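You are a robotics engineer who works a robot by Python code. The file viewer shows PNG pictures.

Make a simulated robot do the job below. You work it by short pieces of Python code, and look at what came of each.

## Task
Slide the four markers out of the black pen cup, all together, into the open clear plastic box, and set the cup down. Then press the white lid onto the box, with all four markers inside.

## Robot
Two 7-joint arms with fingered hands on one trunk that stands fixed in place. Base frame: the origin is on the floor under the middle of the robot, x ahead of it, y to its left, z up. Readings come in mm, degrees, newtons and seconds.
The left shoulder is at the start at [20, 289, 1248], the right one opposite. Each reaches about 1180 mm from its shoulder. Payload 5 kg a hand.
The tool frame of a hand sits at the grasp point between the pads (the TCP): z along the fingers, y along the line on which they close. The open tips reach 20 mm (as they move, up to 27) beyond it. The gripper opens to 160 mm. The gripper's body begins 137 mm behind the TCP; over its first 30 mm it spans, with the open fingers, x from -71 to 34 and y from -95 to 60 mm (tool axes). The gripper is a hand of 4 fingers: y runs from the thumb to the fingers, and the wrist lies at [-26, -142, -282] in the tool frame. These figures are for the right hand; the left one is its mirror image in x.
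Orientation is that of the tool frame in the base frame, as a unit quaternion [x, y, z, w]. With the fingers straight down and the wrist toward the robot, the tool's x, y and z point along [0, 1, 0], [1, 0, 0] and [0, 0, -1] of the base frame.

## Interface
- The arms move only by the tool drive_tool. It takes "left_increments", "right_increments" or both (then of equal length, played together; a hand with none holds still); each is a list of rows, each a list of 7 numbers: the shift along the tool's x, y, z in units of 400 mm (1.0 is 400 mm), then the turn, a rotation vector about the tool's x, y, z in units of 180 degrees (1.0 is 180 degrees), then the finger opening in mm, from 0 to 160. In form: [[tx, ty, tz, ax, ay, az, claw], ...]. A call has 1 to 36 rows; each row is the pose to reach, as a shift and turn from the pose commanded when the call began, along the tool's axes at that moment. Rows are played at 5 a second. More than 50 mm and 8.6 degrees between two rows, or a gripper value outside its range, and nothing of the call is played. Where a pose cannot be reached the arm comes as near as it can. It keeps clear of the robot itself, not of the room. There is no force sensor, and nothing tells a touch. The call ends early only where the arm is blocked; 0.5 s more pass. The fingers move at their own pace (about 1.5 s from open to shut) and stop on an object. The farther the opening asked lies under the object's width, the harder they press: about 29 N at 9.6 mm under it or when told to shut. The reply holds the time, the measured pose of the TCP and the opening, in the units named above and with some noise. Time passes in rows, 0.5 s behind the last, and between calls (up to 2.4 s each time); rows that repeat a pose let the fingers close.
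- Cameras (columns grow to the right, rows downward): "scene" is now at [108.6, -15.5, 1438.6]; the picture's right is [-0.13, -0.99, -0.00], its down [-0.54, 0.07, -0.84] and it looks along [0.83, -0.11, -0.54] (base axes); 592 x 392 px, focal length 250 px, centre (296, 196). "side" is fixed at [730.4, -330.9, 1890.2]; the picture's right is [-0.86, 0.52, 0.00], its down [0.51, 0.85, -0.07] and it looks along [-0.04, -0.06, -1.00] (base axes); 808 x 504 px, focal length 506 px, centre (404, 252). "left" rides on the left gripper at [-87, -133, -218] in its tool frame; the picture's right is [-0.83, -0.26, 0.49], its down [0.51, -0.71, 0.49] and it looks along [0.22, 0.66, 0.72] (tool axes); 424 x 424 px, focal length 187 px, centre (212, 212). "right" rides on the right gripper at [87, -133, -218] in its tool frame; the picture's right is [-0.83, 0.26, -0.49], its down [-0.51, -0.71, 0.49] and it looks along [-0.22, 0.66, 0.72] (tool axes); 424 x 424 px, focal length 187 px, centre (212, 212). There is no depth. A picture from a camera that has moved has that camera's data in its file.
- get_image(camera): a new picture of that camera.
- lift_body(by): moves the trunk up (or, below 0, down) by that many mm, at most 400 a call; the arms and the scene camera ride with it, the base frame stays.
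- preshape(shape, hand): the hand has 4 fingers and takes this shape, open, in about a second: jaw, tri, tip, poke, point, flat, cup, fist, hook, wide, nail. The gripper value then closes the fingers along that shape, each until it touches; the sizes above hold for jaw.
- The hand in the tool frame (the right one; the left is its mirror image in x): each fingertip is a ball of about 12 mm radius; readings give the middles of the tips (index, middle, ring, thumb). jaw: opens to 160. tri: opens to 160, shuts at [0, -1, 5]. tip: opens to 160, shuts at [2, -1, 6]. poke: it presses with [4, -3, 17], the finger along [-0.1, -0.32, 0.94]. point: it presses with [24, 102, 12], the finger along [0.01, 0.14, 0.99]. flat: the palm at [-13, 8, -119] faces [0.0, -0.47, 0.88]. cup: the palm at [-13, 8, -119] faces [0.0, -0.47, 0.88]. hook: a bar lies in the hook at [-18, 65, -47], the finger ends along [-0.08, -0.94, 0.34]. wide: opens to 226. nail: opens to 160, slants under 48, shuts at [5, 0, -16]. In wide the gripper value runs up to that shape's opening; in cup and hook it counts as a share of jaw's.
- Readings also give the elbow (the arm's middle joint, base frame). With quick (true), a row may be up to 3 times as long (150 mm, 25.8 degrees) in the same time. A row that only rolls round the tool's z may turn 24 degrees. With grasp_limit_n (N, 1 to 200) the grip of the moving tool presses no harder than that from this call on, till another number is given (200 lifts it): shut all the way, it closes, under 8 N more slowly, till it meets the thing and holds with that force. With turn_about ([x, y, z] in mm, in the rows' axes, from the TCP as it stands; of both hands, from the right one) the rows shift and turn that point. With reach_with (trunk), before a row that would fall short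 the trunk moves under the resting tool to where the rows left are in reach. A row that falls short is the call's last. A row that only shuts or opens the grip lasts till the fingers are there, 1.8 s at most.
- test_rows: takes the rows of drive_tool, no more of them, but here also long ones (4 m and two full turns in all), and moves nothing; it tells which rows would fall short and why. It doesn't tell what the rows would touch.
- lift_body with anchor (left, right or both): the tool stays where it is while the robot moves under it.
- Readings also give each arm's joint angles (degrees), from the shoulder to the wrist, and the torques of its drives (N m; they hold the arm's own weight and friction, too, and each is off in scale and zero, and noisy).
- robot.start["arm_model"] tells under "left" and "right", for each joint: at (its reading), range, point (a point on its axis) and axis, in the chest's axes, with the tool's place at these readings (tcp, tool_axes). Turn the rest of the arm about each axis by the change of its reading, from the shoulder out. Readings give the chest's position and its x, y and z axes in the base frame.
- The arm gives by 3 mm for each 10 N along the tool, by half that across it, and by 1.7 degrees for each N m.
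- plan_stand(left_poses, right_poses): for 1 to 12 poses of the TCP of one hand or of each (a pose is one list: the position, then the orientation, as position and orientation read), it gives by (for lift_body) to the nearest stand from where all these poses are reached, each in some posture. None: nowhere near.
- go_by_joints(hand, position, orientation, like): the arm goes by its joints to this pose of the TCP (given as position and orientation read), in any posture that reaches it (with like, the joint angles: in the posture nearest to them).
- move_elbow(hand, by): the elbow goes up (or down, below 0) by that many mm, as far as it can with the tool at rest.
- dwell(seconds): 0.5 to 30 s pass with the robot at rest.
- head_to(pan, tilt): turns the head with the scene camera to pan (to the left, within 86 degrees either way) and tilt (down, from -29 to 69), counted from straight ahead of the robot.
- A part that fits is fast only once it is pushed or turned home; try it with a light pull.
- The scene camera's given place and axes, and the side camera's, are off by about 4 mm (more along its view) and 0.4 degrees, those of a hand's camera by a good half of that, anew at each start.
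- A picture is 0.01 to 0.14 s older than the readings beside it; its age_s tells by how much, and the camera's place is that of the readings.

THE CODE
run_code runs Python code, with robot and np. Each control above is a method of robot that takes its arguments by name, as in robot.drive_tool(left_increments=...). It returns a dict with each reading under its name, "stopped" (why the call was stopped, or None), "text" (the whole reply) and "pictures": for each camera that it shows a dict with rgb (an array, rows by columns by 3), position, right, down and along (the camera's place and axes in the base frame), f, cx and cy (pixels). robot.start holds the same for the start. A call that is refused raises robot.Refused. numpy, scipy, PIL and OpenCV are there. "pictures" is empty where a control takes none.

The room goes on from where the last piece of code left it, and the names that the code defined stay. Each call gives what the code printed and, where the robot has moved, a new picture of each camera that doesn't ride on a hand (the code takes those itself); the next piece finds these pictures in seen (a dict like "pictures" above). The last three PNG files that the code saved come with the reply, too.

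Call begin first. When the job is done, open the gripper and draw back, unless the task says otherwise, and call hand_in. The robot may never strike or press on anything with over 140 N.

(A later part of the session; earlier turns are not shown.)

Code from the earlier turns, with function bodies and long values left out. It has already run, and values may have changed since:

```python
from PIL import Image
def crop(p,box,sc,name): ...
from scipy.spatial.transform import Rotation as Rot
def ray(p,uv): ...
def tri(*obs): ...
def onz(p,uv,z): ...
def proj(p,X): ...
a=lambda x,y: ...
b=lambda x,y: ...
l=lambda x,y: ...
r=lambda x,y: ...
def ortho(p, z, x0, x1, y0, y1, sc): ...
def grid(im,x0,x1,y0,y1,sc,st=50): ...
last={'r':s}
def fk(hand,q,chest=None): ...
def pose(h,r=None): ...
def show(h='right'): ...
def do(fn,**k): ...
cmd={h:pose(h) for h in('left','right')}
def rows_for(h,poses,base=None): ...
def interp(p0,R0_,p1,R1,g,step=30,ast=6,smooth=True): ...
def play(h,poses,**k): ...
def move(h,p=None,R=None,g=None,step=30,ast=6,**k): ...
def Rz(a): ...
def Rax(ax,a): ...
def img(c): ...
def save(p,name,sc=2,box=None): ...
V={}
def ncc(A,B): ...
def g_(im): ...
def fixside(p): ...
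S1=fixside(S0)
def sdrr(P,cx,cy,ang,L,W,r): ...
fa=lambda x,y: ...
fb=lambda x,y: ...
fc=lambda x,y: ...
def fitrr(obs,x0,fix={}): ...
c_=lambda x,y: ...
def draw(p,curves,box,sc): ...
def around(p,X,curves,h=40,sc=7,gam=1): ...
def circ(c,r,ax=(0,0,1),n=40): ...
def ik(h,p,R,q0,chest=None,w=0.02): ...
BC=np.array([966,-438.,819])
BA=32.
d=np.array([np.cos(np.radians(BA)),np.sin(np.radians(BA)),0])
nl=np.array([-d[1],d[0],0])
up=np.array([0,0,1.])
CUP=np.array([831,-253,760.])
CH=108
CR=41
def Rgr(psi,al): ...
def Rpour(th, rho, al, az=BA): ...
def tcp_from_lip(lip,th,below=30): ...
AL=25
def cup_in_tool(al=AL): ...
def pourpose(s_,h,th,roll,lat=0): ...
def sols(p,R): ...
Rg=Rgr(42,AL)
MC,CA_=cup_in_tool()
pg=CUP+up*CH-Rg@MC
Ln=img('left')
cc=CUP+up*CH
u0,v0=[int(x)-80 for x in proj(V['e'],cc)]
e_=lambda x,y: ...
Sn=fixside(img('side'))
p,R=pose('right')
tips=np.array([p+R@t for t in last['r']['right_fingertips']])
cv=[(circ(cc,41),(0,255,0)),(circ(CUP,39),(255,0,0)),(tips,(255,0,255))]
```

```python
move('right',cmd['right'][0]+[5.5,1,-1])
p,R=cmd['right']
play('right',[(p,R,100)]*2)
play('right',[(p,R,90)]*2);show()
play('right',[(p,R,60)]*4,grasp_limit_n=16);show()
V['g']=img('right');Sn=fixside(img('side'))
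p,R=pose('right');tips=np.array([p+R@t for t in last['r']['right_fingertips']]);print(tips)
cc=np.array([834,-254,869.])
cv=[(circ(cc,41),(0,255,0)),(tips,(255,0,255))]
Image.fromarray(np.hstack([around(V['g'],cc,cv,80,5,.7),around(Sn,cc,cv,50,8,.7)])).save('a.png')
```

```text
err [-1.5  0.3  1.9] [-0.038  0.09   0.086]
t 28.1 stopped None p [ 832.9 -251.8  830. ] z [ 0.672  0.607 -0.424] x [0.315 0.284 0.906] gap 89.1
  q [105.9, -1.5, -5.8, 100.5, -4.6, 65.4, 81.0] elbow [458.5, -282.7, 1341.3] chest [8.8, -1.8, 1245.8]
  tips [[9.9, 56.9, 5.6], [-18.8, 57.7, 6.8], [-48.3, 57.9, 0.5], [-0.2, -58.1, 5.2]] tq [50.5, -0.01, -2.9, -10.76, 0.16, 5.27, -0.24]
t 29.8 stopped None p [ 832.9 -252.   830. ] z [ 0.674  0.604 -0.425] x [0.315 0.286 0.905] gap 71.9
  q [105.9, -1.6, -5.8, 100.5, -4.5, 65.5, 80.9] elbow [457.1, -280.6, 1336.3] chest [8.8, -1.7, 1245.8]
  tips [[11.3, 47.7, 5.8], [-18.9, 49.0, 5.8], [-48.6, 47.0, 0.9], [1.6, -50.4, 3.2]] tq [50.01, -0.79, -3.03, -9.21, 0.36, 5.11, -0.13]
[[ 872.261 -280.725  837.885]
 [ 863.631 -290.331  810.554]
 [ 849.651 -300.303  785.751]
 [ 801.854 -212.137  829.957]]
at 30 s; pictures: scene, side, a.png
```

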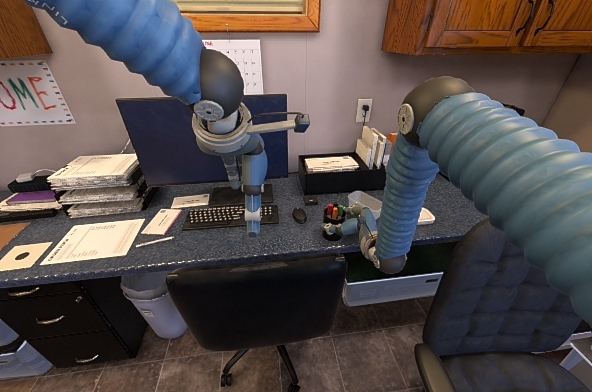

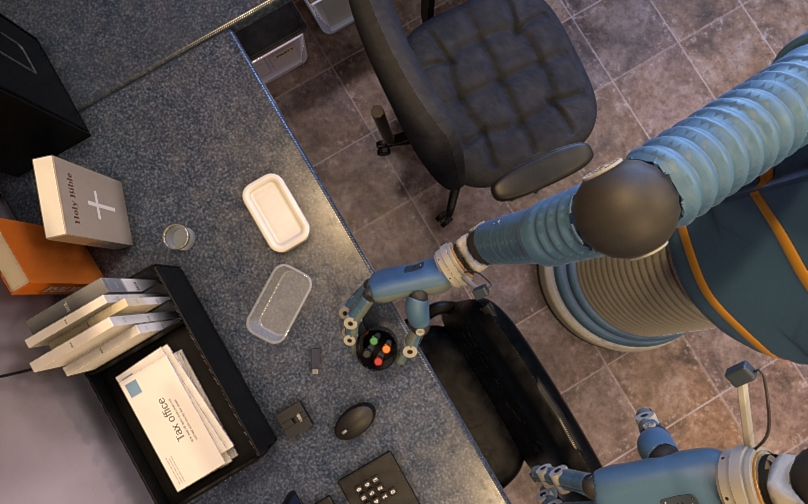

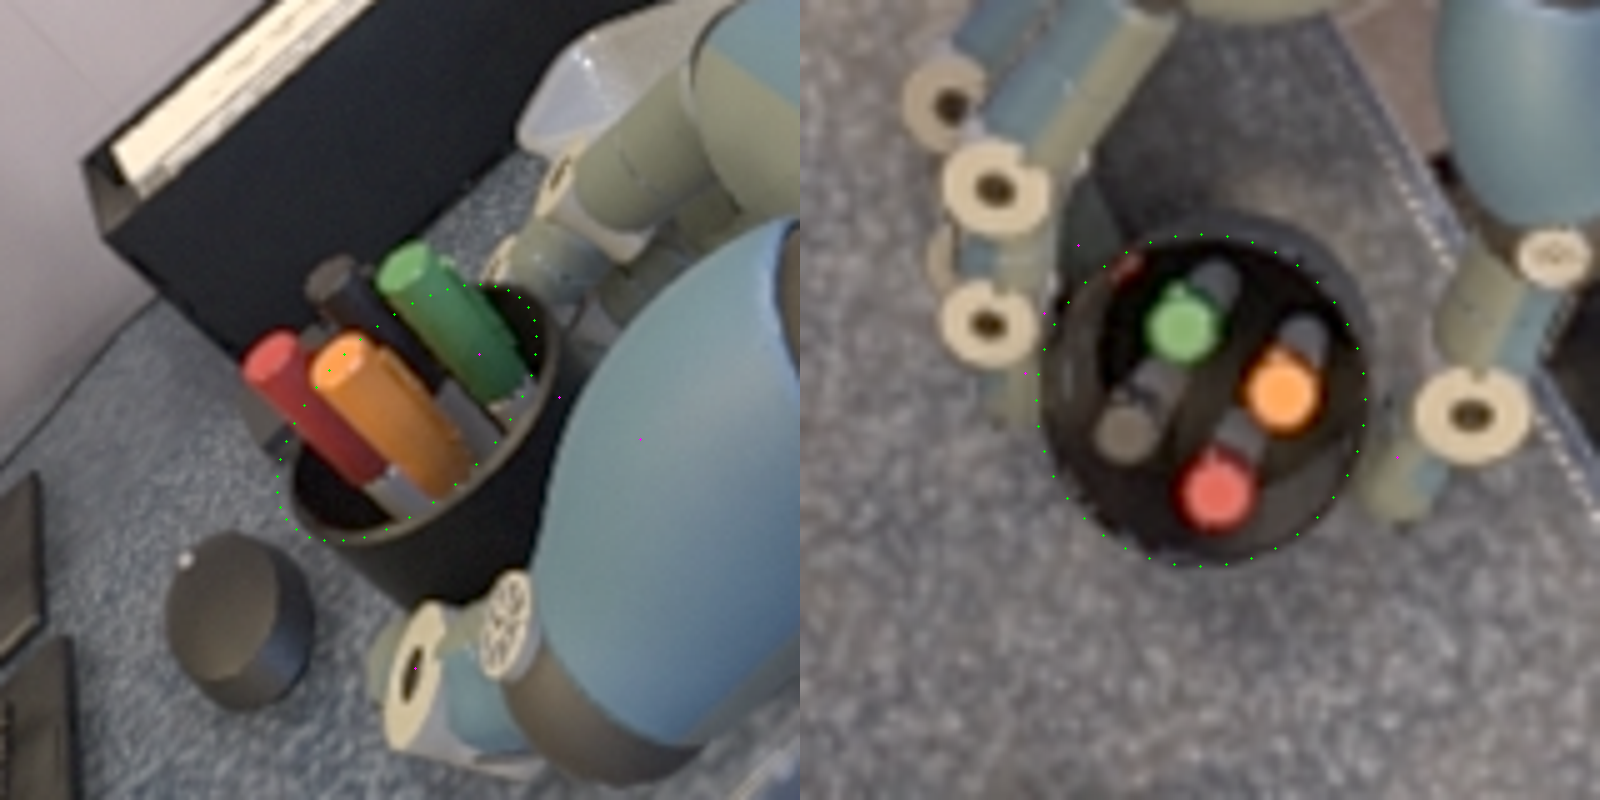

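```python
PG=(cmd['right'][0].copy(),cmd['right'][1].copy());PGm=pose('right')
cc=np.array([833.5,-255.5,869.])
MC=PGm[1].T@(cc-PGm[0]);CA_=PGm[1].T@up;print(MC,CA_)
def cupcurves():
    p,R=pose('right');m=p+R@MC;c=R@CA_
    return [(circ(m,41,c),(0,255,0)),(circ(m-c*109,37,c),(255,0,0))],m
move('right',PG[0]+up*25,step=6)
V['h']=img('right');show()
move('right',PG[0]+up*200,step=20)
V['i']=img('right');show()
cv,m=cupcurves()
Image.fromarray(np.hstack([draw(V[k],cv if k=='i' else [],(130,160,270,320),4) for k in 'ghi'])).save('a.png')
```

```text
[ 34.487   3.104 -18.293] [ 0.905  0.003 -0.425]
err [0.6 3.  2.6] [-0.073  0.18   0.108]
t 31.8 stopped None p [ 836.1 -250.   855.6] z [ 0.671  0.607 -0.426] x [0.316 0.285 0.905] gap 71.7
  q [108.8, -2.0, -6.1, 102.5, -4.6, 64.5, 81.5] elbow [452.9, -276.2, 1361.0] chest [9.3, -1.7, 1249.1]
  tips [[10.1, 46.8, 5.8], [-18.8, 48.3, 6.3], [-49.2, 47.1, -0.3], [-0.1, -49.9, 4.3]] tq [51.9, -0.21, -3.68, -10.53, 0.26, 5.76, -0.14]
err [-2.2  1.6  2.9] [-0.105  0.338 -0.143]
t 34.6 stopped None p [ 833.3 -251.4 1030.9] z [ 0.673  0.604 -0.428] x [0.32  0.284 0.904] gap 71.6
  q [130.8, -2.5, -6.4, 114.2, -7.8, 54.3, 83.4] elbow [380.5, -275.6, 1515.4] chest [8.7, -1.9, 1247.8]
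  tips [[10.1, 46.8, 5.8], [-18.8, 48.3, 6.3], [-49.2, 47.1, -0.3], [-0.1, -49.9, 4.3]] tq [48.05, 0.05, -3.34, -14.2, 0.37, 5.79, -0.18]
at 35 s; pictures: scene, side, a.png
```

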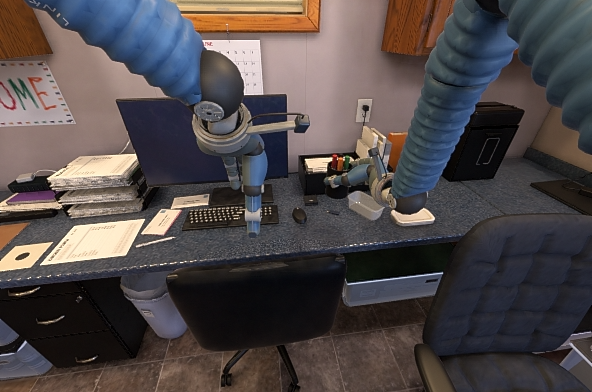

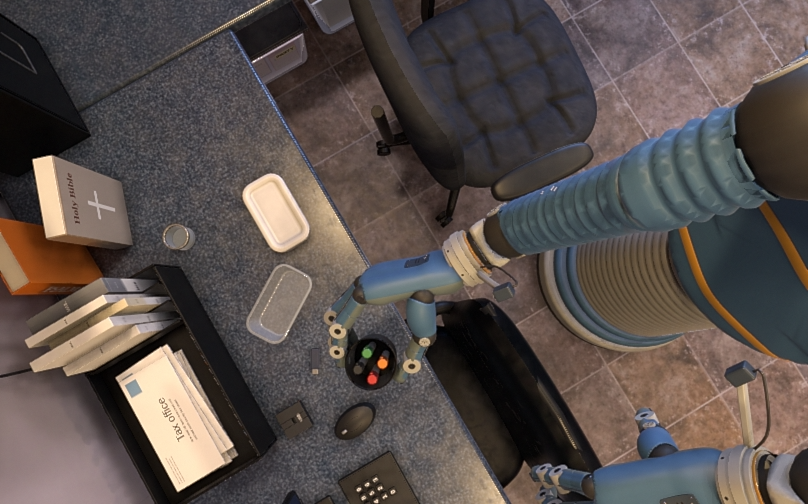

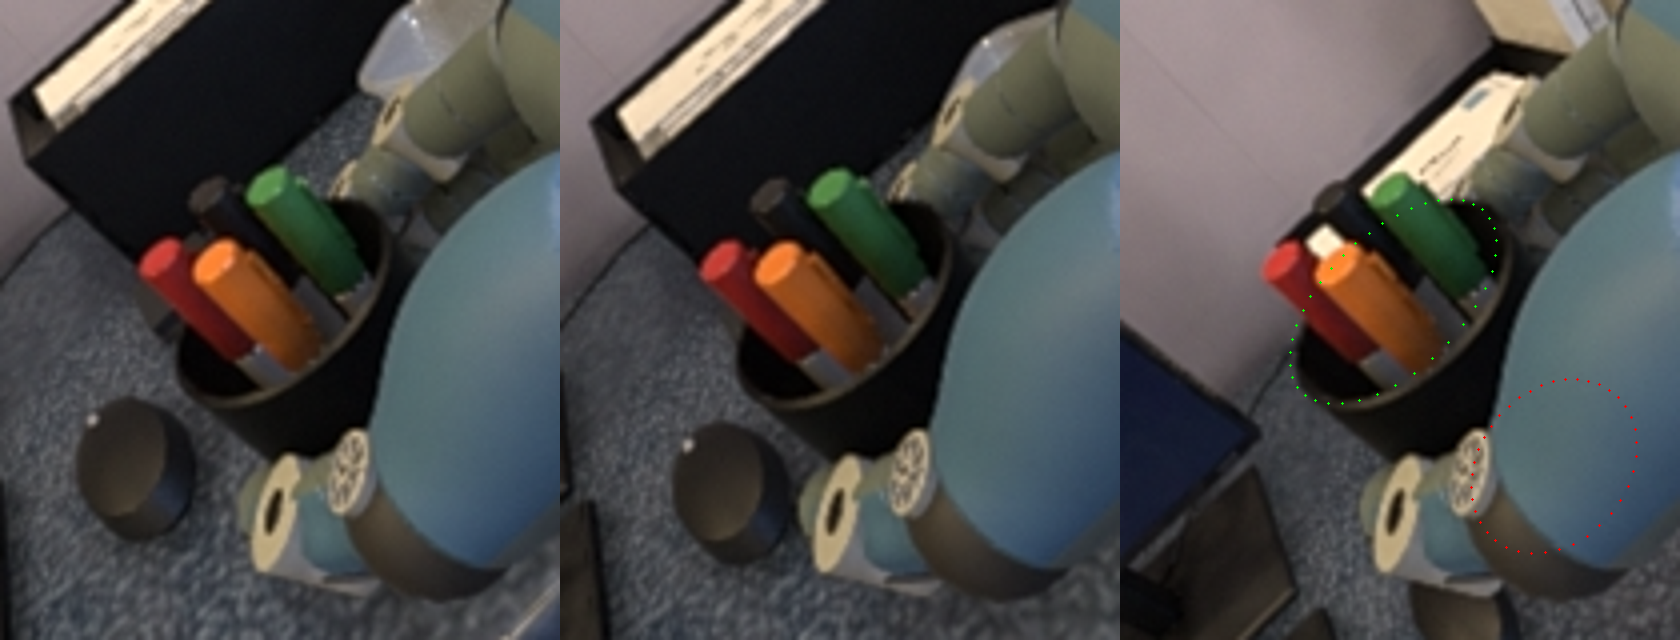

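```python
MC=MC-CA_*2.5
Rrel=Rgr(0,AL)
def pourpose(s_,h,th,roll,lat=0):
    R=Rpour(th,-roll,AL,BA+180);c=R@CA_;e=Rax(-nl,th)@(-d)
    lip=BC+d*s_+up*h+nl*lat
    return lip-e*CR-R@MC,R
q0=np.array(last['r']['right_joint angles'])
p1,R1=pourpose(-60,130,70,65)
q1,e=ik('right',p1,R1,[105,-5,-30,55,-140,60,30]);print(p1,q1,e)
for t in np.linspace(0,1,13):
    q=q0+(q1-q0)*t;P,R,pts=fk('right',q);c=R@CA_
    print(round(t,2),'tcp',P.round(),'tilt',np.degrees(np.arccos(c[2])).round(),'az',np.degrees(np.arctan2(c[1],c[0])).round(),'wrist',pts[5].round(),'elb',pts[3].round(),'cam',(P+R@[87,-133,-218]).round(),'g',(R.T@-up).round(2))
```

```text
[ 958.308 -446.485  976.893] [ 100.485  -13.853  -51.359   38.021 -141.973   59.274   23.273] 0.010647485786689274
code17:13: RuntimeWarning: invalid value encountered in arccos
  print(round(t,2),'tcp',P.round(),'tilt',np.degrees(np.arccos(c[2])).round(),'az',np.degrees(np.arctan2(c[1],c[0])).round(),'wrist',pts[5].round(),'elb',pts[3].round(),'cam',(P+R@[87,-133,-218]).round(),'g',(R.T@-up).round(2))
0.0 tcp [ 826. -250. 1037.] tilt nan az -167.0 wrist [ 533. -322. 1132.] elb [ 382. -272. 1515.] cam [ 618. -258. 1208.] g [-0.91 -0.    0.42]
0.08 tcp [ 849. -235. 1033.] tilt 12.0 az 111.0 wrist [ 569. -344. 1131.] elb [ 393. -267. 1499.] cam [ 634. -250. 1195.] g [-0.83 -0.18  0.52]
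0.17 tcp [ 864. -224. 1022.] tilt 25.0 az 115.0 wrist [ 603. -364. 1134.] elb [ 403. -262. 1482.] cam [ 644. -248. 1177.] g [-0.7  -0.33  0.63]
0.25 tcp [ 871. -220. 1004.] tilt 38.0 az 121.0 wrist [ 636. -382. 1140.] elb [ 412. -256. 1466.] cam [ 651. -253. 1155.] g [-0.52 -0.42  0.75]
0.33 tcp [ 874. -224.  981.] tilt 51.0 az 127.0 wrist [ 668. -396. 1149.] elb [ 421. -251. 1449.] cam [ 655. -267. 1133.] g [-0.3  -0.44  0.85]
0.42 tcp [ 874. -237.  957.] tilt 63.0 az 135.0 wrist [ 698. -406. 1160.] elb [ 429. -246. 1431.] cam [ 660. -290. 1113.] g [-0.07 -0.39  0.92]
0.5 tcp [ 873. -260.  935.] tilt 73.0 az 143.0 wrist [ 727. -410. 1172.] elb [ 435. -241. 1414.] cam [ 667. -320. 1098.] g [ 0.13 -0.25  0.96]
0.58 tcp [ 874. -291.  917.] tilt 82.0 az 154.0 wrist [ 754. -408. 1186.] elb [ 441. -235. 1396.] cam [ 680. -354. 1093.] g [ 0.29 -0.06  0.96]
0.67 tcp [ 879. -327.  907.] tilt 87.0 az 166.0 wrist [ 779. -399. 1199.] elb [ 446. -230. 1379.] cam [ 698. -388. 1098.] g [0.37 0.18 0.91]
0.75 tcp [ 890. -366.  908.] tilt 88.0 az 179.0 wrist [ 803. -383. 1212.] elb [ 451. -224. 1361.] cam [ 724. -417. 1114.] g [0.36 0.41 0.84]
0.83 tcp [ 906. -401.  920.] tilt 86.0 az -169.0 wrist [ 824. -361. 1223.] elb [ 454. -219. 1343.] cam [ 755. -435. 1141.] g [0.26 0.63 0.74]
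0.92 tcp [ 930. -430.  943.] tilt 79.0 az -158.0 wrist [ 842. -332. 1232.] elb [ 456. -213. 1325.] cam [ 791. -438. 1175.] g [0.09 0.78 0.62]
1.0 tcp [ 958. -446.  977.] tilt 70.0 az -148.0 wrist [ 856. -296. 1237.] elb [ 458. -207. 1307.] cam [ 829. -422. 1213.] g [-0.14  0.85  0.5 ]
at 35 s; pictures: none, as the robot has not moved
```

```python
WT=np.array([-26,-142,-282.])
def tilt(R):
    c=R@CA_;c=c/np.linalg.norm(c);return np.degrees(np.arccos(np.clip(c[2],-1,1))),np.degrees(np.arctan2(c[1],c[0]))
p1,R1=pourpose(-60,130,68,65)
q1,e=ik('right',p1,R1,q1)
N=56;path=[];pc,Rc=cmd['right']
P0,Rf0,_=fk('right',q0)
ts=np.linspace(0,1,N+1)[1:];ts=ts-0.6*np.sin(2*np.pi*ts)/(2*np.pi)
q=q0.copy()
for i,t in enumerate(ts):
    P,R,pts=fk('right',q0+(q1-q0)*t)
    U,_,Vt=np.linalg.svd(R);R=U@Vt
    R=Rot.from_rotvec(Rot.from_matrix(Rc@Rf0.T).as_rotvec()*(1-t)).as_matrix()@R;P=P+(pc-P0)*(1-t)
    W=P+R@WT;th,az=tilt(R)
    th2=th if th<50 else 50+18*np.tanh((th-50)/18)
    if t>0.85: th2=th2+(t-.85)/.15*(min(th,68)-th2)
    R=Rax([-np.sin(np.radians(az)),np.cos(np.radians(az)),0],th2-th)@R
    P=W-R@WT;path.append((P,R,60))
    q,e=ik('right',P,R,q,w=.1)
    if i%4==3: print(i,P.round(),np.round(tilt(R)),q.round(),round(e,1))
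print(max(np.degrees(Rot.from_matrix(path[i][1].T@path[i+1][1]).magnitude()) for i in range(N-1)))
print(robot.test_rows(right_increments=rows_for('right',path[1::2]))['text'])
```

```text
3 [ 846. -250. 1028.] [  4. 110.] [128.  -1.  -7. 110. -12.  54.  81.] 0.0
7 [ 858. -247. 1028.] [ 10. 112.] [127.  -1.  -9. 107. -17.  54.  78.] 0.0
11 [ 871. -243. 1024.] [ 19. 114.] [126.  -1. -11. 103. -24.  54.  74.] 0.0
15 [ 883. -240. 1015.] [ 30. 118.] [124.  -2. -14.  97. -34.  54.  69.] 0.0
19 [ 892. -242.  997.] [ 44. 124.] [121.  -3. -18.  90. -46.  55.  64.] 0.0
23 [ 893. -253.  970.] [ 59. 132.] [118.  -4. -23.  81. -60.  56.  60.] 0.0
27 [ 865. -260.  938.] [ 66. 143.] [114.  -6. -29.  72. -80.  61.  63.] 0.0
31 [ 813. -290.  910.] [ 67. 158.] [111.  -7. -35.  63. -99.  70.  62.] 0.0
35 [ 786. -354.  900.] [ 68. 174.] [ 107.   -9.  -41.   55. -115.   76.   53.] 0.0
39 [ 807. -416.  911.] [  67. -172.] [ 104.  -10.  -46.   48. -127.   77.   42.] 0.0
43 [ 853. -449.  930.] [  67. -162.] [ 102.  -11.  -50.   42. -134.   73.   34.] 0.0
47 [ 897. -457.  949.] [  67. -155.] [ 100.  -12.  -53.   38. -136.   70.   29.] 0.0
51 [ 931. -454.  963.] [  67. -151.] [  99.  -13.  -56.   35. -137.   67.   26.] 0.0
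55 [ 959. -446.  975.] [  68. -148.] [  97.  -13.  -58.   33. -137.   64.   24.] 0.0
7.131135336584956
every row is in reach
right fingertips at the last pose, as now bent (base frame): [[932.0, -448.0, 937.0], [948.0, -424.0, 931.0], [962.0, -397.0, 930.0], [986.0, -456.0, 1018.0]]
at 35 s; pictures: scene, side
```

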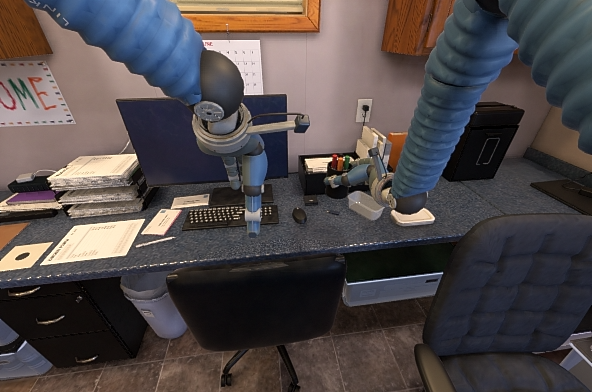

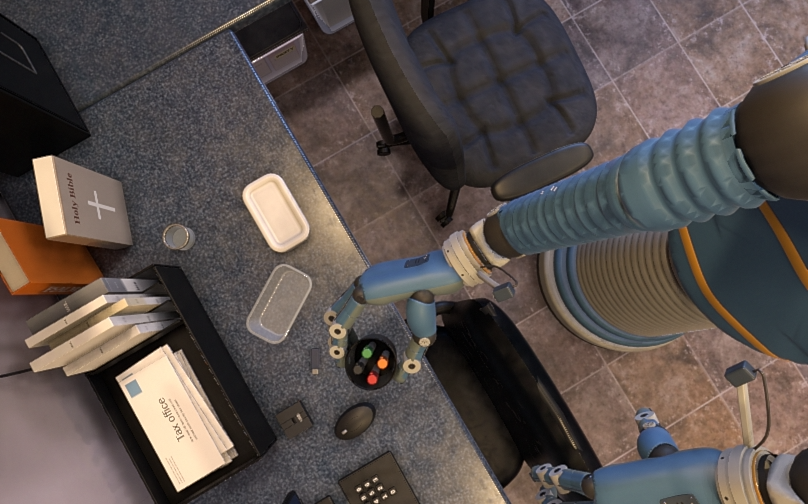

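```python
path=[(P+up*45*np.sin(np.pi*t)**2,R,60) for (P,R,g),t in zip(path,ts)]
play('right',path[:24]+[path[24]]);show()
V['j']=img('right');cv,m=cupcurves();ims=[draw(V['j'],cv,(110,140,290,340),4)]
print(tilt(pose('right')[1]))
Image.fromarray(np.hstack(ims)).save('a.png')
```

```text
t 40.2 stopped None p [ 889.1 -254.8 1006.5] z [ 0.299  0.297 -0.907] x [-0.544  0.834  0.094] gap 71.1
  q [120.8, -8.8, -30.0, 82.7, -63.6, 60.3, 64.2] elbow [417.0, -238.4, 1451.3] chest [11.0, -1.0, 1248.0]
  tips [[10.1, 46.8, 5.8], [-18.8, 48.3, 6.3], [-47.8, 46.6, -0.5], [0.1, -50.0, 5.5]] tq [56.94, -1.41, -10.18, -18.25, 3.87, 3.02, 0.25]
(np.float64(61.86339969385173), np.float64(134.3999172531322))
at 40 s; pictures: scene, side, a.png
```

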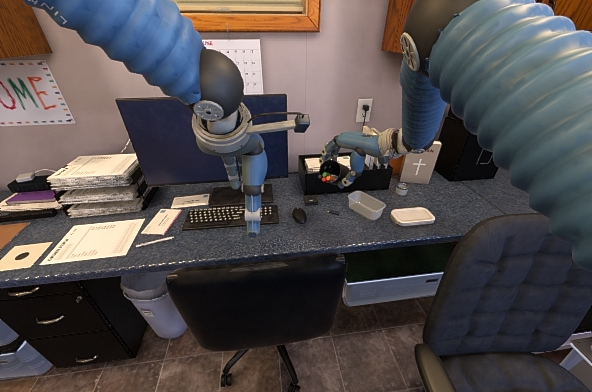

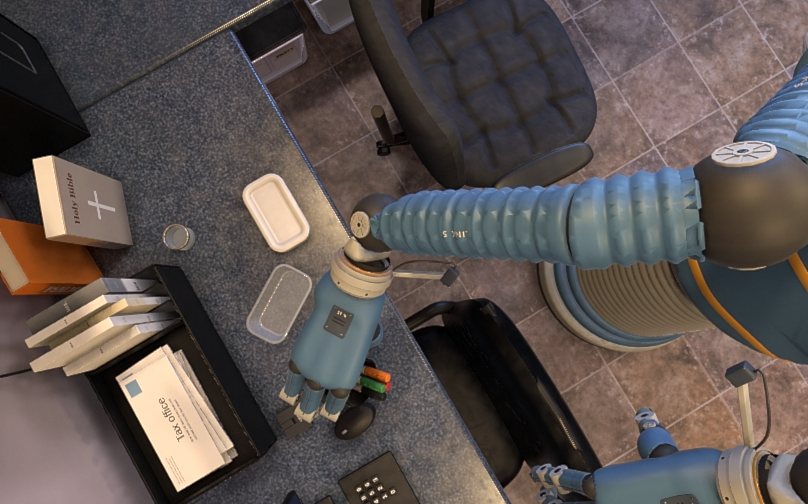

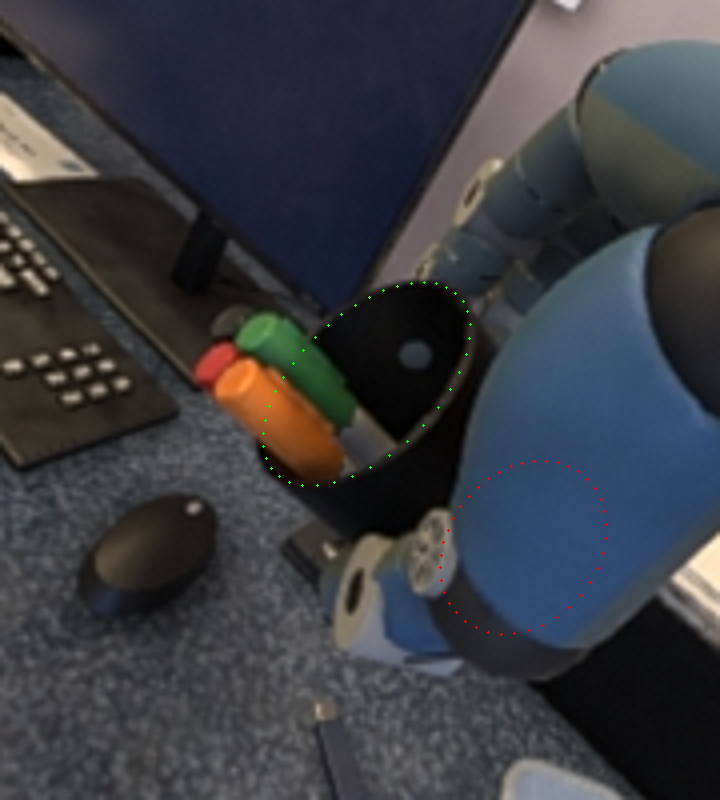

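```python
play('right',path[25:]);show()
V['k']=img('right');cv,m=cupcurves()
def rrect(cx,cy,ang,L,W,r,z,n=6):
    P=[]
    for (sx,sy),a0 in zip([(1,1),(-1,1),(-1,-1),(1,-1)],(0,90,180,270)):
        for t in np.radians(np.linspace(a0,a0+90,n)):P.append([sx*(L/2-r)+r*np.cos(t),sy*(W/2-r)+r*np.sin(t)])
    P=np.array(P+P[:1]);Q=[]
    for A,B in zip(P[:-1],P[1:]):
        k=max(1,int(np.linalg.norm(B-A)/7));Q+=[A+(B-A)*j/k for j in range(k)]
    Q=np.array(Q)@Rz(ang)[:2,:2].T+[cx,cy];return np.c_[Q,np.full(len(Q),z)]
BOXC=[(rrect(966,-438,32,159,86,23,819),(255,255,0))]
Image.fromarray(draw(V['k'],cv+BOXC,(0,0,424,424),2.5)).save('a.png')
print(tilt(pose('right')[1]));save(img('left'),'b.png',4,(220,20,424,220))
```

```text
t 47.0 stopped None p [ 958.7 -444.4  978.2] z [ 0.643 -0.568 -0.514] x [-0.568 -0.804  0.177] gap 71.0
  q [97.8, -16.8, -64.0, 38.5, -130.4, 63.9, 20.3] elbow [456.7, -191.0, 1290.6] chest [11.2, -1.9, 1246.6]
  tips [[10.8, 46.5, 6.3], [-18.8, 48.3, 6.3], [-47.7, 46.6, 0.4], [0.3, -51.0, 4.0]] tq [63.03, 0.71, -15.79, -9.08, -1.92, -1.39, -0.05]
(np.float64(67.88862433631851), np.float64(-148.4061412518719))
at 47 s; pictures: scene, side, a.png, b.png
```

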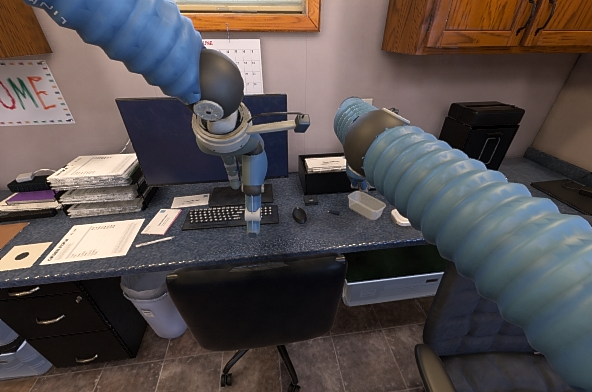

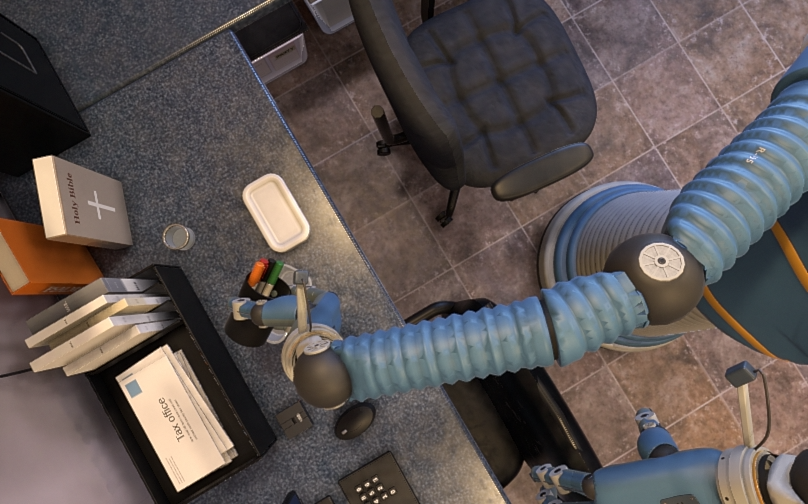

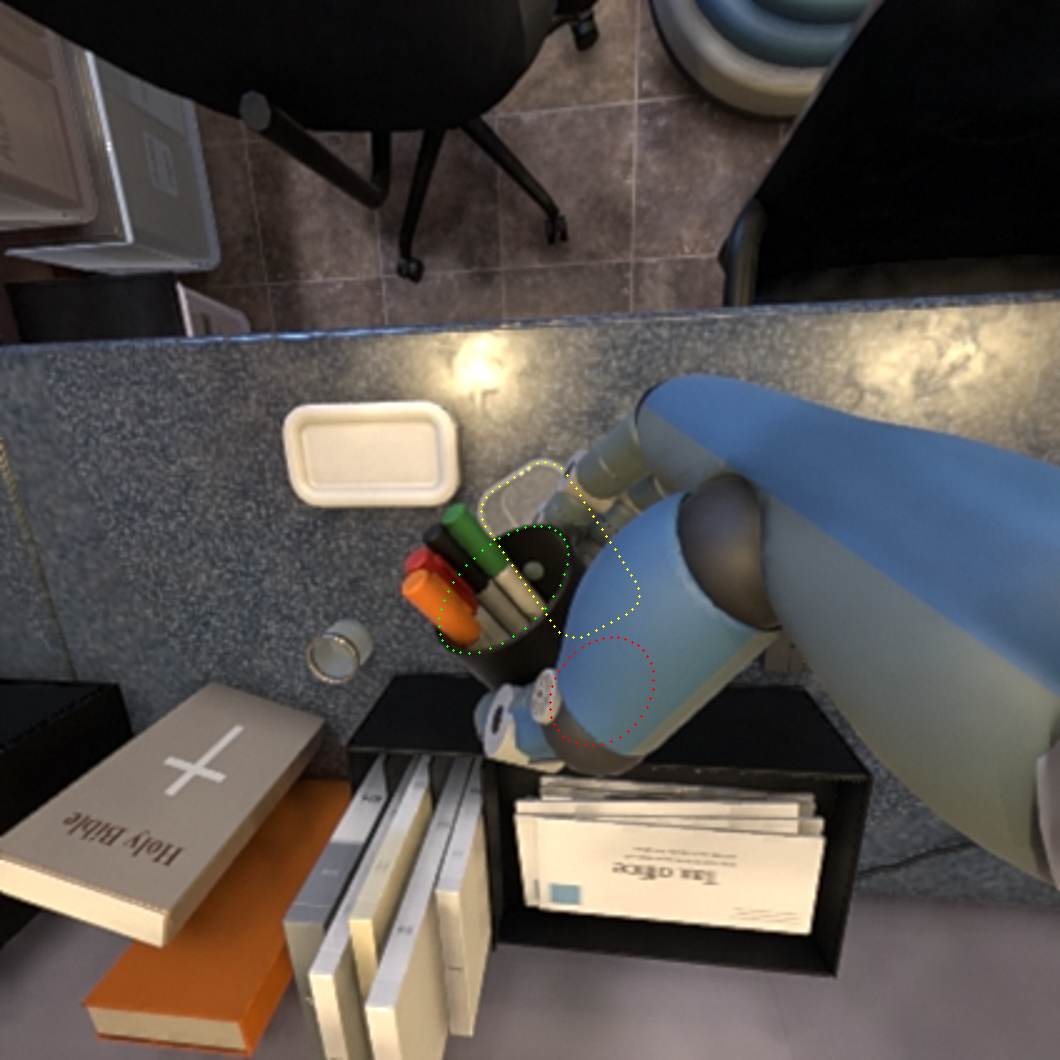

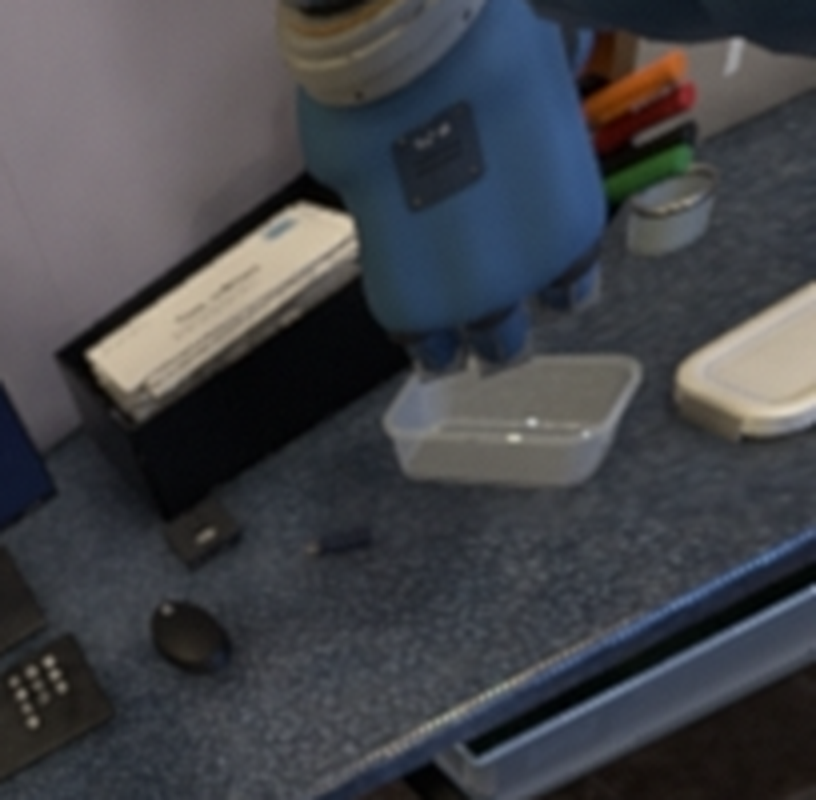

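```python
p,R=pose('right');m=p+R@MC;c=R@CA_
e=np.cross(c,np.cross(-up,c));e/=np.linalg.norm(e)
print('mouth',m,'c',c,'e',e)
def onplane(pic,uv,P,n):
    o,dd=ray(pic,uv);return o+dd*((P-o)@n)/(dd@n)
Sn=fixside(seen['side'])
A=draw(V['k'],[(np.array([m+e*41,m+e*30,m+e*20,m]),(255,0,255))]+cv,(150,190,250,290),8)
B=draw(Sn,[(np.array([m+e*41,m+e*30,m+e*20,m]),(255,0,255))]+cv+BOXC,(215,250,315,350),8)
Image.fromarray(np.hstack([A,B])).save('a.png')
for n,uv in [('g',(454,513)),('k',(433,535)),('r',(415,558)),('o',(413,583))]:
    X=onplane(V['k'],(uv[0]/2.5,uv[1]/2.5),m+c*35,c)-m;print(n,'left',X@nl,'down',X@e,'ang',np.degrees(np.arctan2(X@nl,X@e)))
```

```text
mouth [ 927.716 -459.955  990.154] c [-0.789 -0.485  0.376] e [-0.321 -0.197 -0.926]
g left -4.038607617683002 down 29.989140263476074 ang -7.669821663296219
k left -17.761642914161555 down 20.935140230986335 ang -40.311703068382215
r left -28.60551730352893 down 9.307001812575312 ang -71.97734616033982
o left -26.961543633400684 down -12.143335271273612 ang -114.24654697987408
at 47 s; pictures: a.png
```

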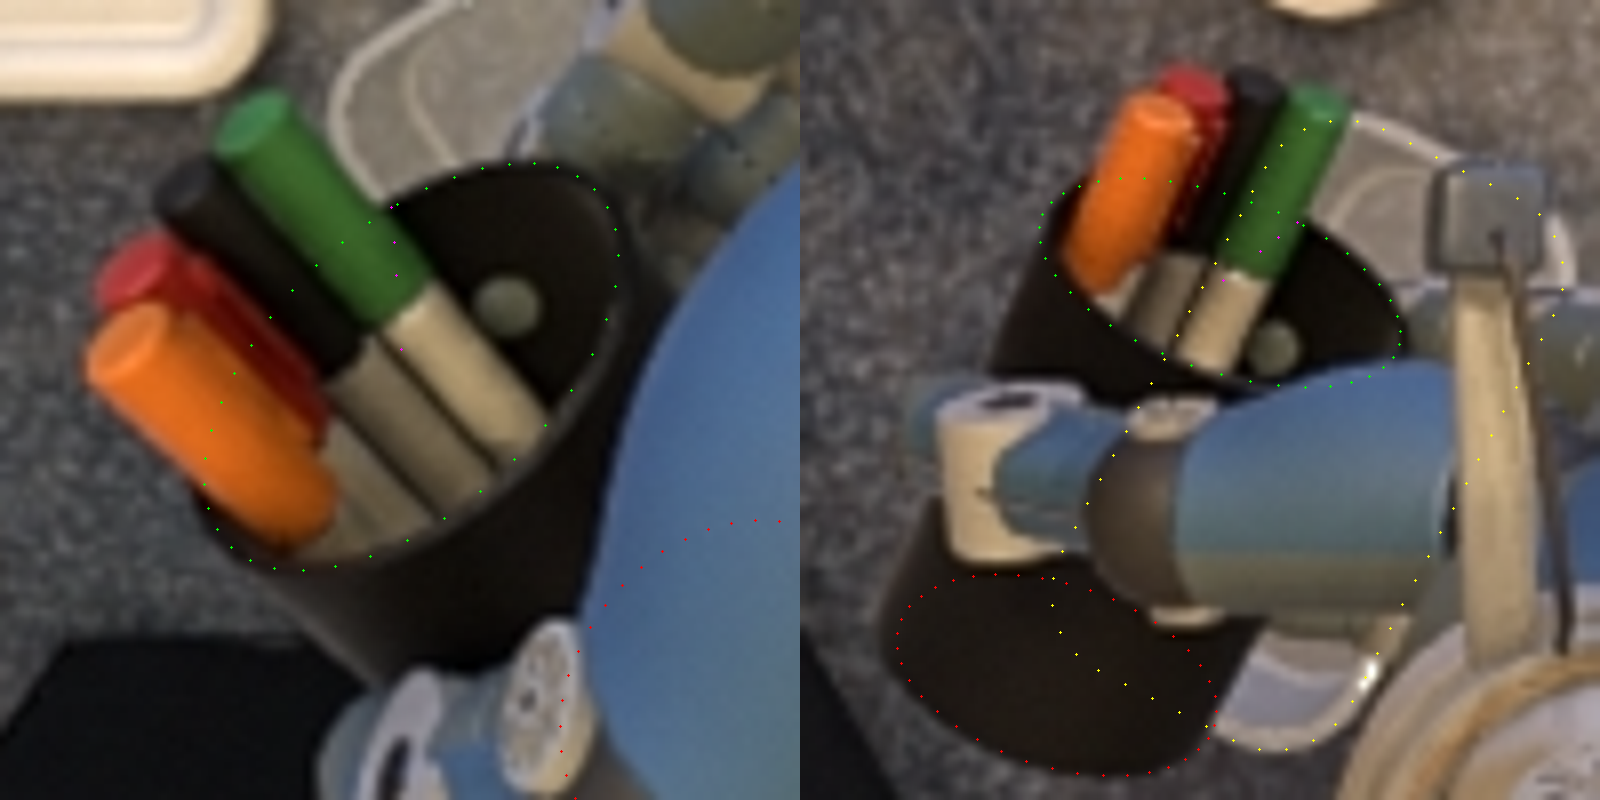

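```python
pp=np.array([-60,130,68,65,0.])
def pourpath(target,n,start=None):
    a0=pp if start is None else start;target=np.array(target,float)
    ts=np.linspace(0,1,n+1)[1:];ts=ts-0.6*np.sin(2*np.pi*ts)/(2*np.pi)
    return [(*pourpose(*(a0+(target-a0)*t)),60) for t in ts]
def gopour(target,n):
    global pp
    ps=pourpath(target,n)
    t=robot.test_rows(right_increments=rows_for('right',ps[:36]))['text']
    if not t.startswith('every row'): print(t);return False
    play('right',ps);pp=np.array(target,float);show();state();return True
def state():
    p,R=pose('right');m=p+R@MC;c=R@CA_;e=np.cross(c,np.cross(-up,c));e/=np.linalg.norm(e);lip=m+e*41-BC
    print('lip s,lat,h',np.round([lip@d,lip@nl,lip[2]],1),'tilt',np.round(tilt(R),1))
def look(name='a.png'):
    v=img('right');cv,m=cupcurves();Sn=fixside(img('side'));Ln=img('left')
    Image.fromarray(np.hstack([draw(v,cv+BOXC,(110,140,290,320),4),draw(Sn,cv+BOXC,(220,240,340,360),6),around(Ln,BC+[0,0,20],cv,45,8)])).save(name);return v
gopour([-40,100,80,90,0],14);look('a.png')
gopour([-30,70,86,52,0],16);V['l']=look('b.png')
```

```text
t 51.6 stopped None p [ 968.1 -435.4  959. ] z [ 0.837 -0.543 -0.07 ] x [-0.528 -0.834  0.158] gap 69.4
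  q [54.7, -24.8, -142.9, 68.3, -62.0, 58.7, 9.2] elbow [376.5, -121.0, 1030.4] chest [9.6, -0.7, 1247.1]
  tips [[10.1, 46.9, 7.6], [-19.6, 49.0, 5.6], [-47.7, 46.6, 0.4], [1.5, -49.3, 4.4]] tq [57.13, -3.92, -19.22, 15.66, -1.92, -4.03, -0.2]
lip s,lat,h [-40.3   2.8 102.8] tilt [  80.2 -147.8]
t 55.5 stopped None p [ 976.  -434.8  930. ] z [ 0.702 -0.403 -0.587] x [-0.608 -0.768 -0.2  ] gap 69.1
  q [76.0, -12.3, -124.5, 45.2, -50.2, 82.2, 14.8] elbow [455.1, -223.7, 1161.4] chest [10.6, -1.7, 1248.1]
  tips [[10.1, 46.9, 7.6], [-19.6, 49.0, 5.6], [-47.7, 46.6, 0.4], [-0.7, -47.9, 5.2]] tq [63.05, 0.14, -15.76, 11.65, 0.15, -1.55, 0.06]
lip s,lat,h [-29.    1.1  71.3] tilt [  86.2 -148.4]
at 55 s; pictures: scene, side
```

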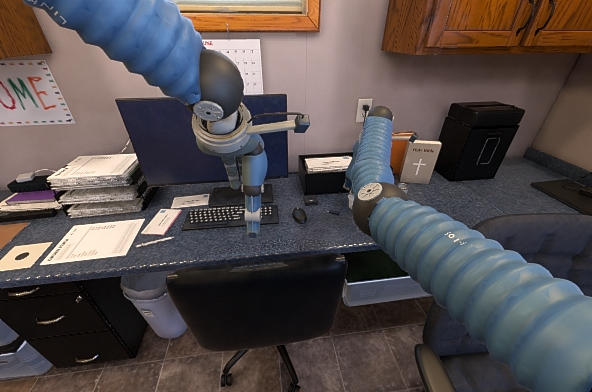

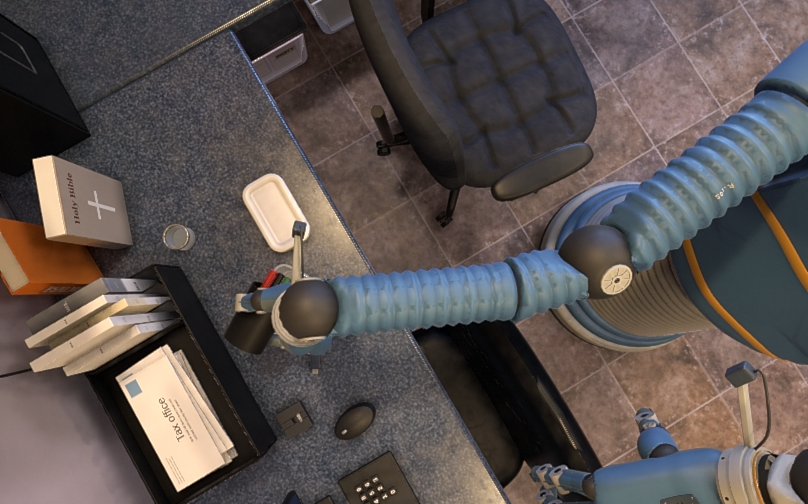

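```python
def look(name='a.png'):
    v=img('right');cv,m=cupcurves();Sn=fixside(img('side'));Ln=img('left')
    Image.fromarray(np.hstack([draw(v,cv+BOXC,(130,150,280,300),4),draw(Sn,cv+BOXC,(220,240,340,360),5),around(Ln,BC+[0,0,20],cv,50,6)])).save(name);return v
r_=do('move_elbow',hand='right',by=140);print(r_['text'][:200]);show();state()
V['l']=look('a.png')
```

```text
clock: 58.3
left_position: [599.7, 27.1, 1100.7]
left_orientation: [0.707, 0.707, 0.0, -0.001]
left_finger_gap: 159.6
left_shape: jaw
left_fingertips: [[-11.5, 90.7, 5.2], [18.9, 92.3, 5.6], [48.5, 93
t 58.3 stopped None p [ 976.2 -434.7  930. ] z [ 0.703 -0.404 -0.586] x [-0.607 -0.77  -0.198] gap 69.1
  q [100.4, -12.2, -55.1, 45.1, -112.5, 56.7, 10.8] elbow [459.3, -222.8, 1309.0] chest [10.7, -1.7, 1247.8]
  tips [[10.1, 46.9, 7.6], [-19.6, 49.0, 5.6], [-47.7, 46.6, 0.4], [-0.7, -47.9, 5.2]] tq [62.81, 0.14, -15.26, -13.12, 0.37, -1.46, 0.06]
lip s,lat,h [-28.8   1.   71.4] tilt [  86.1 -148.3]
at 58 s; pictures: scene, side, a.png
```

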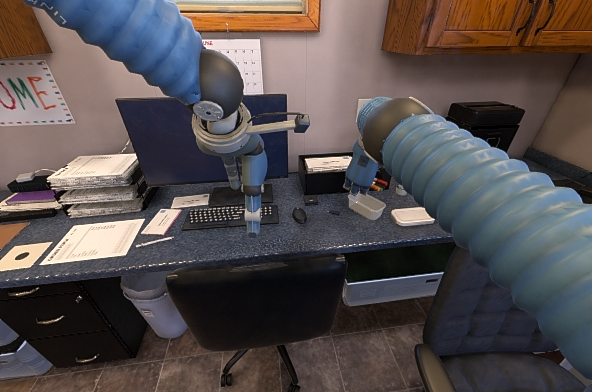

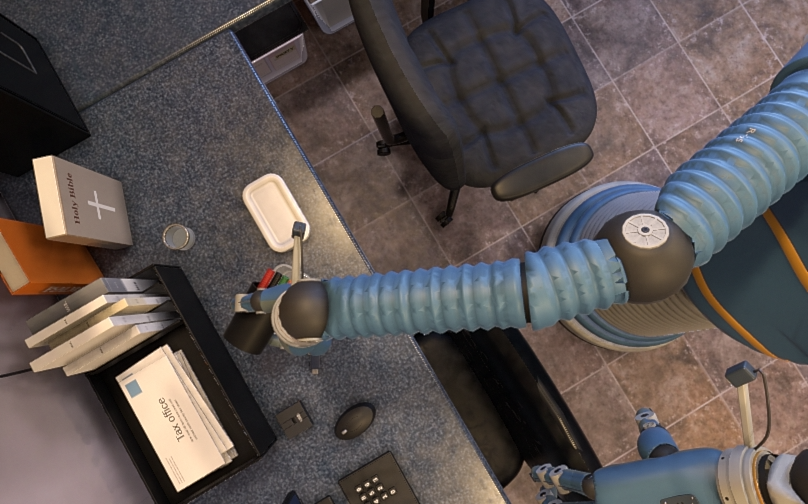

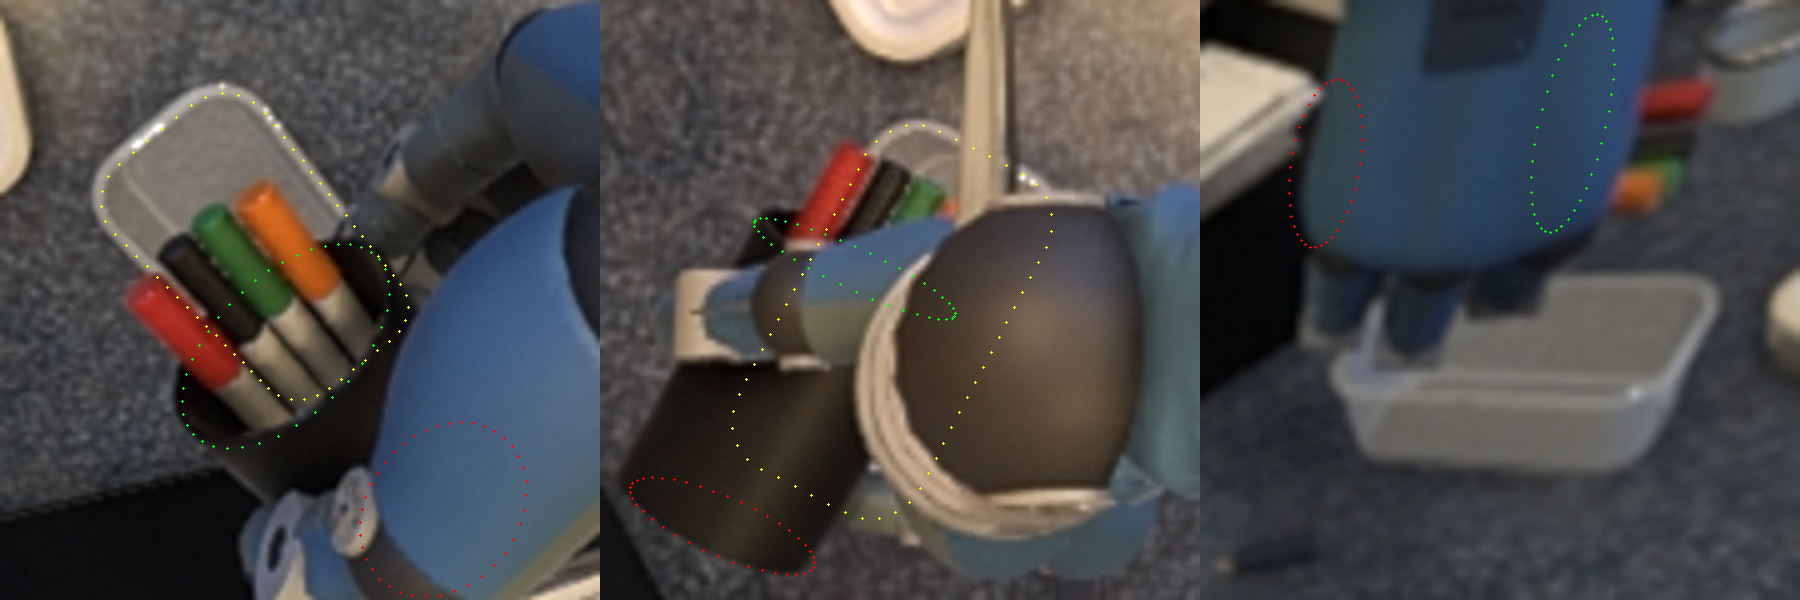

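```python
def marks(v,L,out=37):
    p,R=pose('right');m=p+R@MC;c=R@CA_;e=np.cross(c,np.cross(-up,c));e/=np.linalg.norm(e)
    for n,uv in L:
        X=onplane(v,(130+uv[0]/4,150+uv[1]/4),m+c*out,c)-m;print(n,'left %.0f down %.0f ang %.0f'%(X@nl,X@e,np.degrees(np.arctan2(X@nl,X@e))))
marks(V['l'],[('r',(146,294)),('k',(178,247)),('g',(211,220)),('o',(257,195))])
gopour([12,22,97,52,2],14);V['m']=look('a.png')
```

```text
r left -24 down 11 ang -65
k left -9 down 25 ang -19
g left 6 down 25 ang 12
o left 23 down 18 ang 52
t 62.3 stopped None p [1001.2 -415.3  890.1] z [ 0.79  -0.347 -0.505] x [-0.56  -0.744 -0.365] gap 70.2
  q [99.9, -11.8, -47.8, 50.1, -102.0, 45.2, 0.2] elbow [463.0, -226.1, 1299.6] chest [10.6, -1.6, 1247.9]
  tips [[9.7, 46.8, 6.5], [-19.6, 49.0, 5.6], [-48.6, 45.5, 0.9], [-0.7, -47.9, 5.2]] tq [62.51, -0.04, -14.96, -15.48, 1.12, -1.6, 0.17]
lip s,lat,h [10.6  4.  24.9] tilt [  96.8 -148.1]
at 62 s; pictures: scene, side, a.png
```

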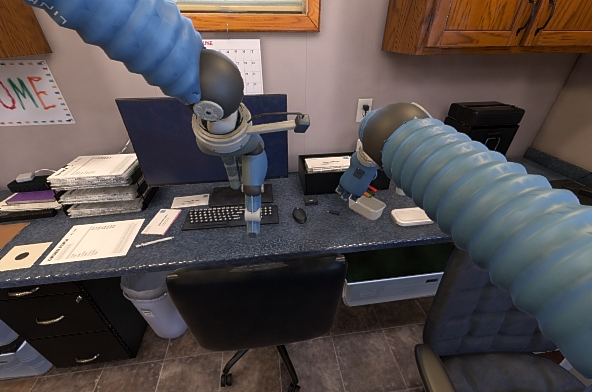

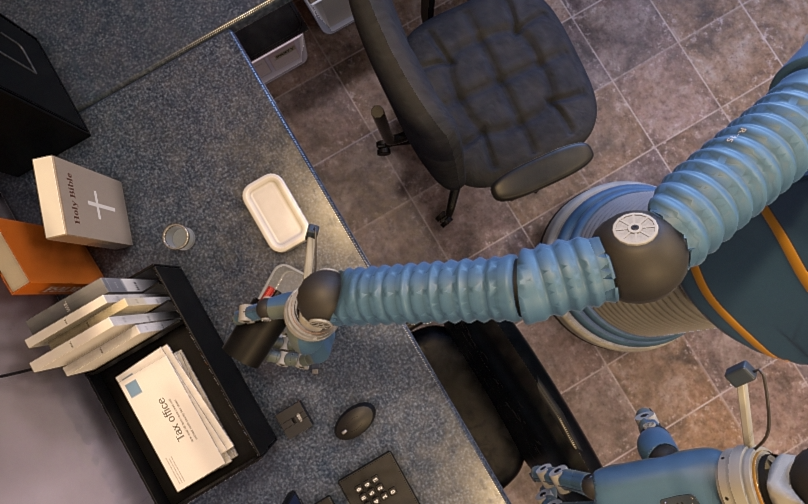

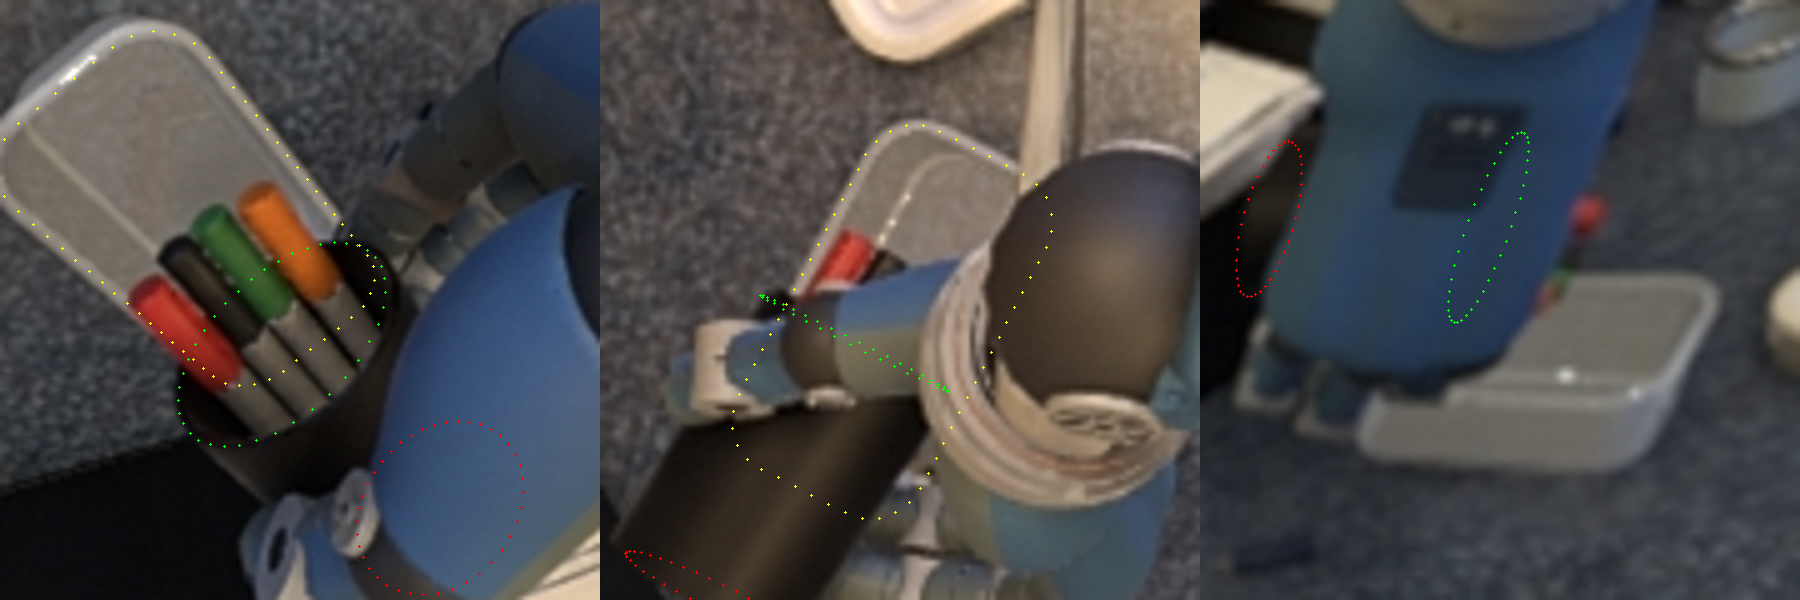

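```python
gopour([16,8,107,44,-2],12);V['n']=look('a.png')
```

```text
t 65.4 stopped None p [1000.7 -421.7  878.7] z [ 0.839 -0.219 -0.498] x [-0.502 -0.664 -0.554] gap 70.0
  q [102.6, -4.3, -37.0, 53.5, -92.9, 46.2, -15.2] elbow [462.3, -274.4, 1316.8] chest [10.6, -2.1, 1248.0]
  tips [[9.7, 46.8, 6.5], [-17.8, 47.8, 6.0], [-48.3, 44.1, -0.6], [0.6, -49.2, 3.7]] tq [63.33, -1.37, -10.35, -17.25, 2.16, -0.37, 0.19]
lip s,lat,h [15.3 -1.1  9.1] tilt [ 107.  -148.1]
at 65 s; pictures: scene, side, a.png
```

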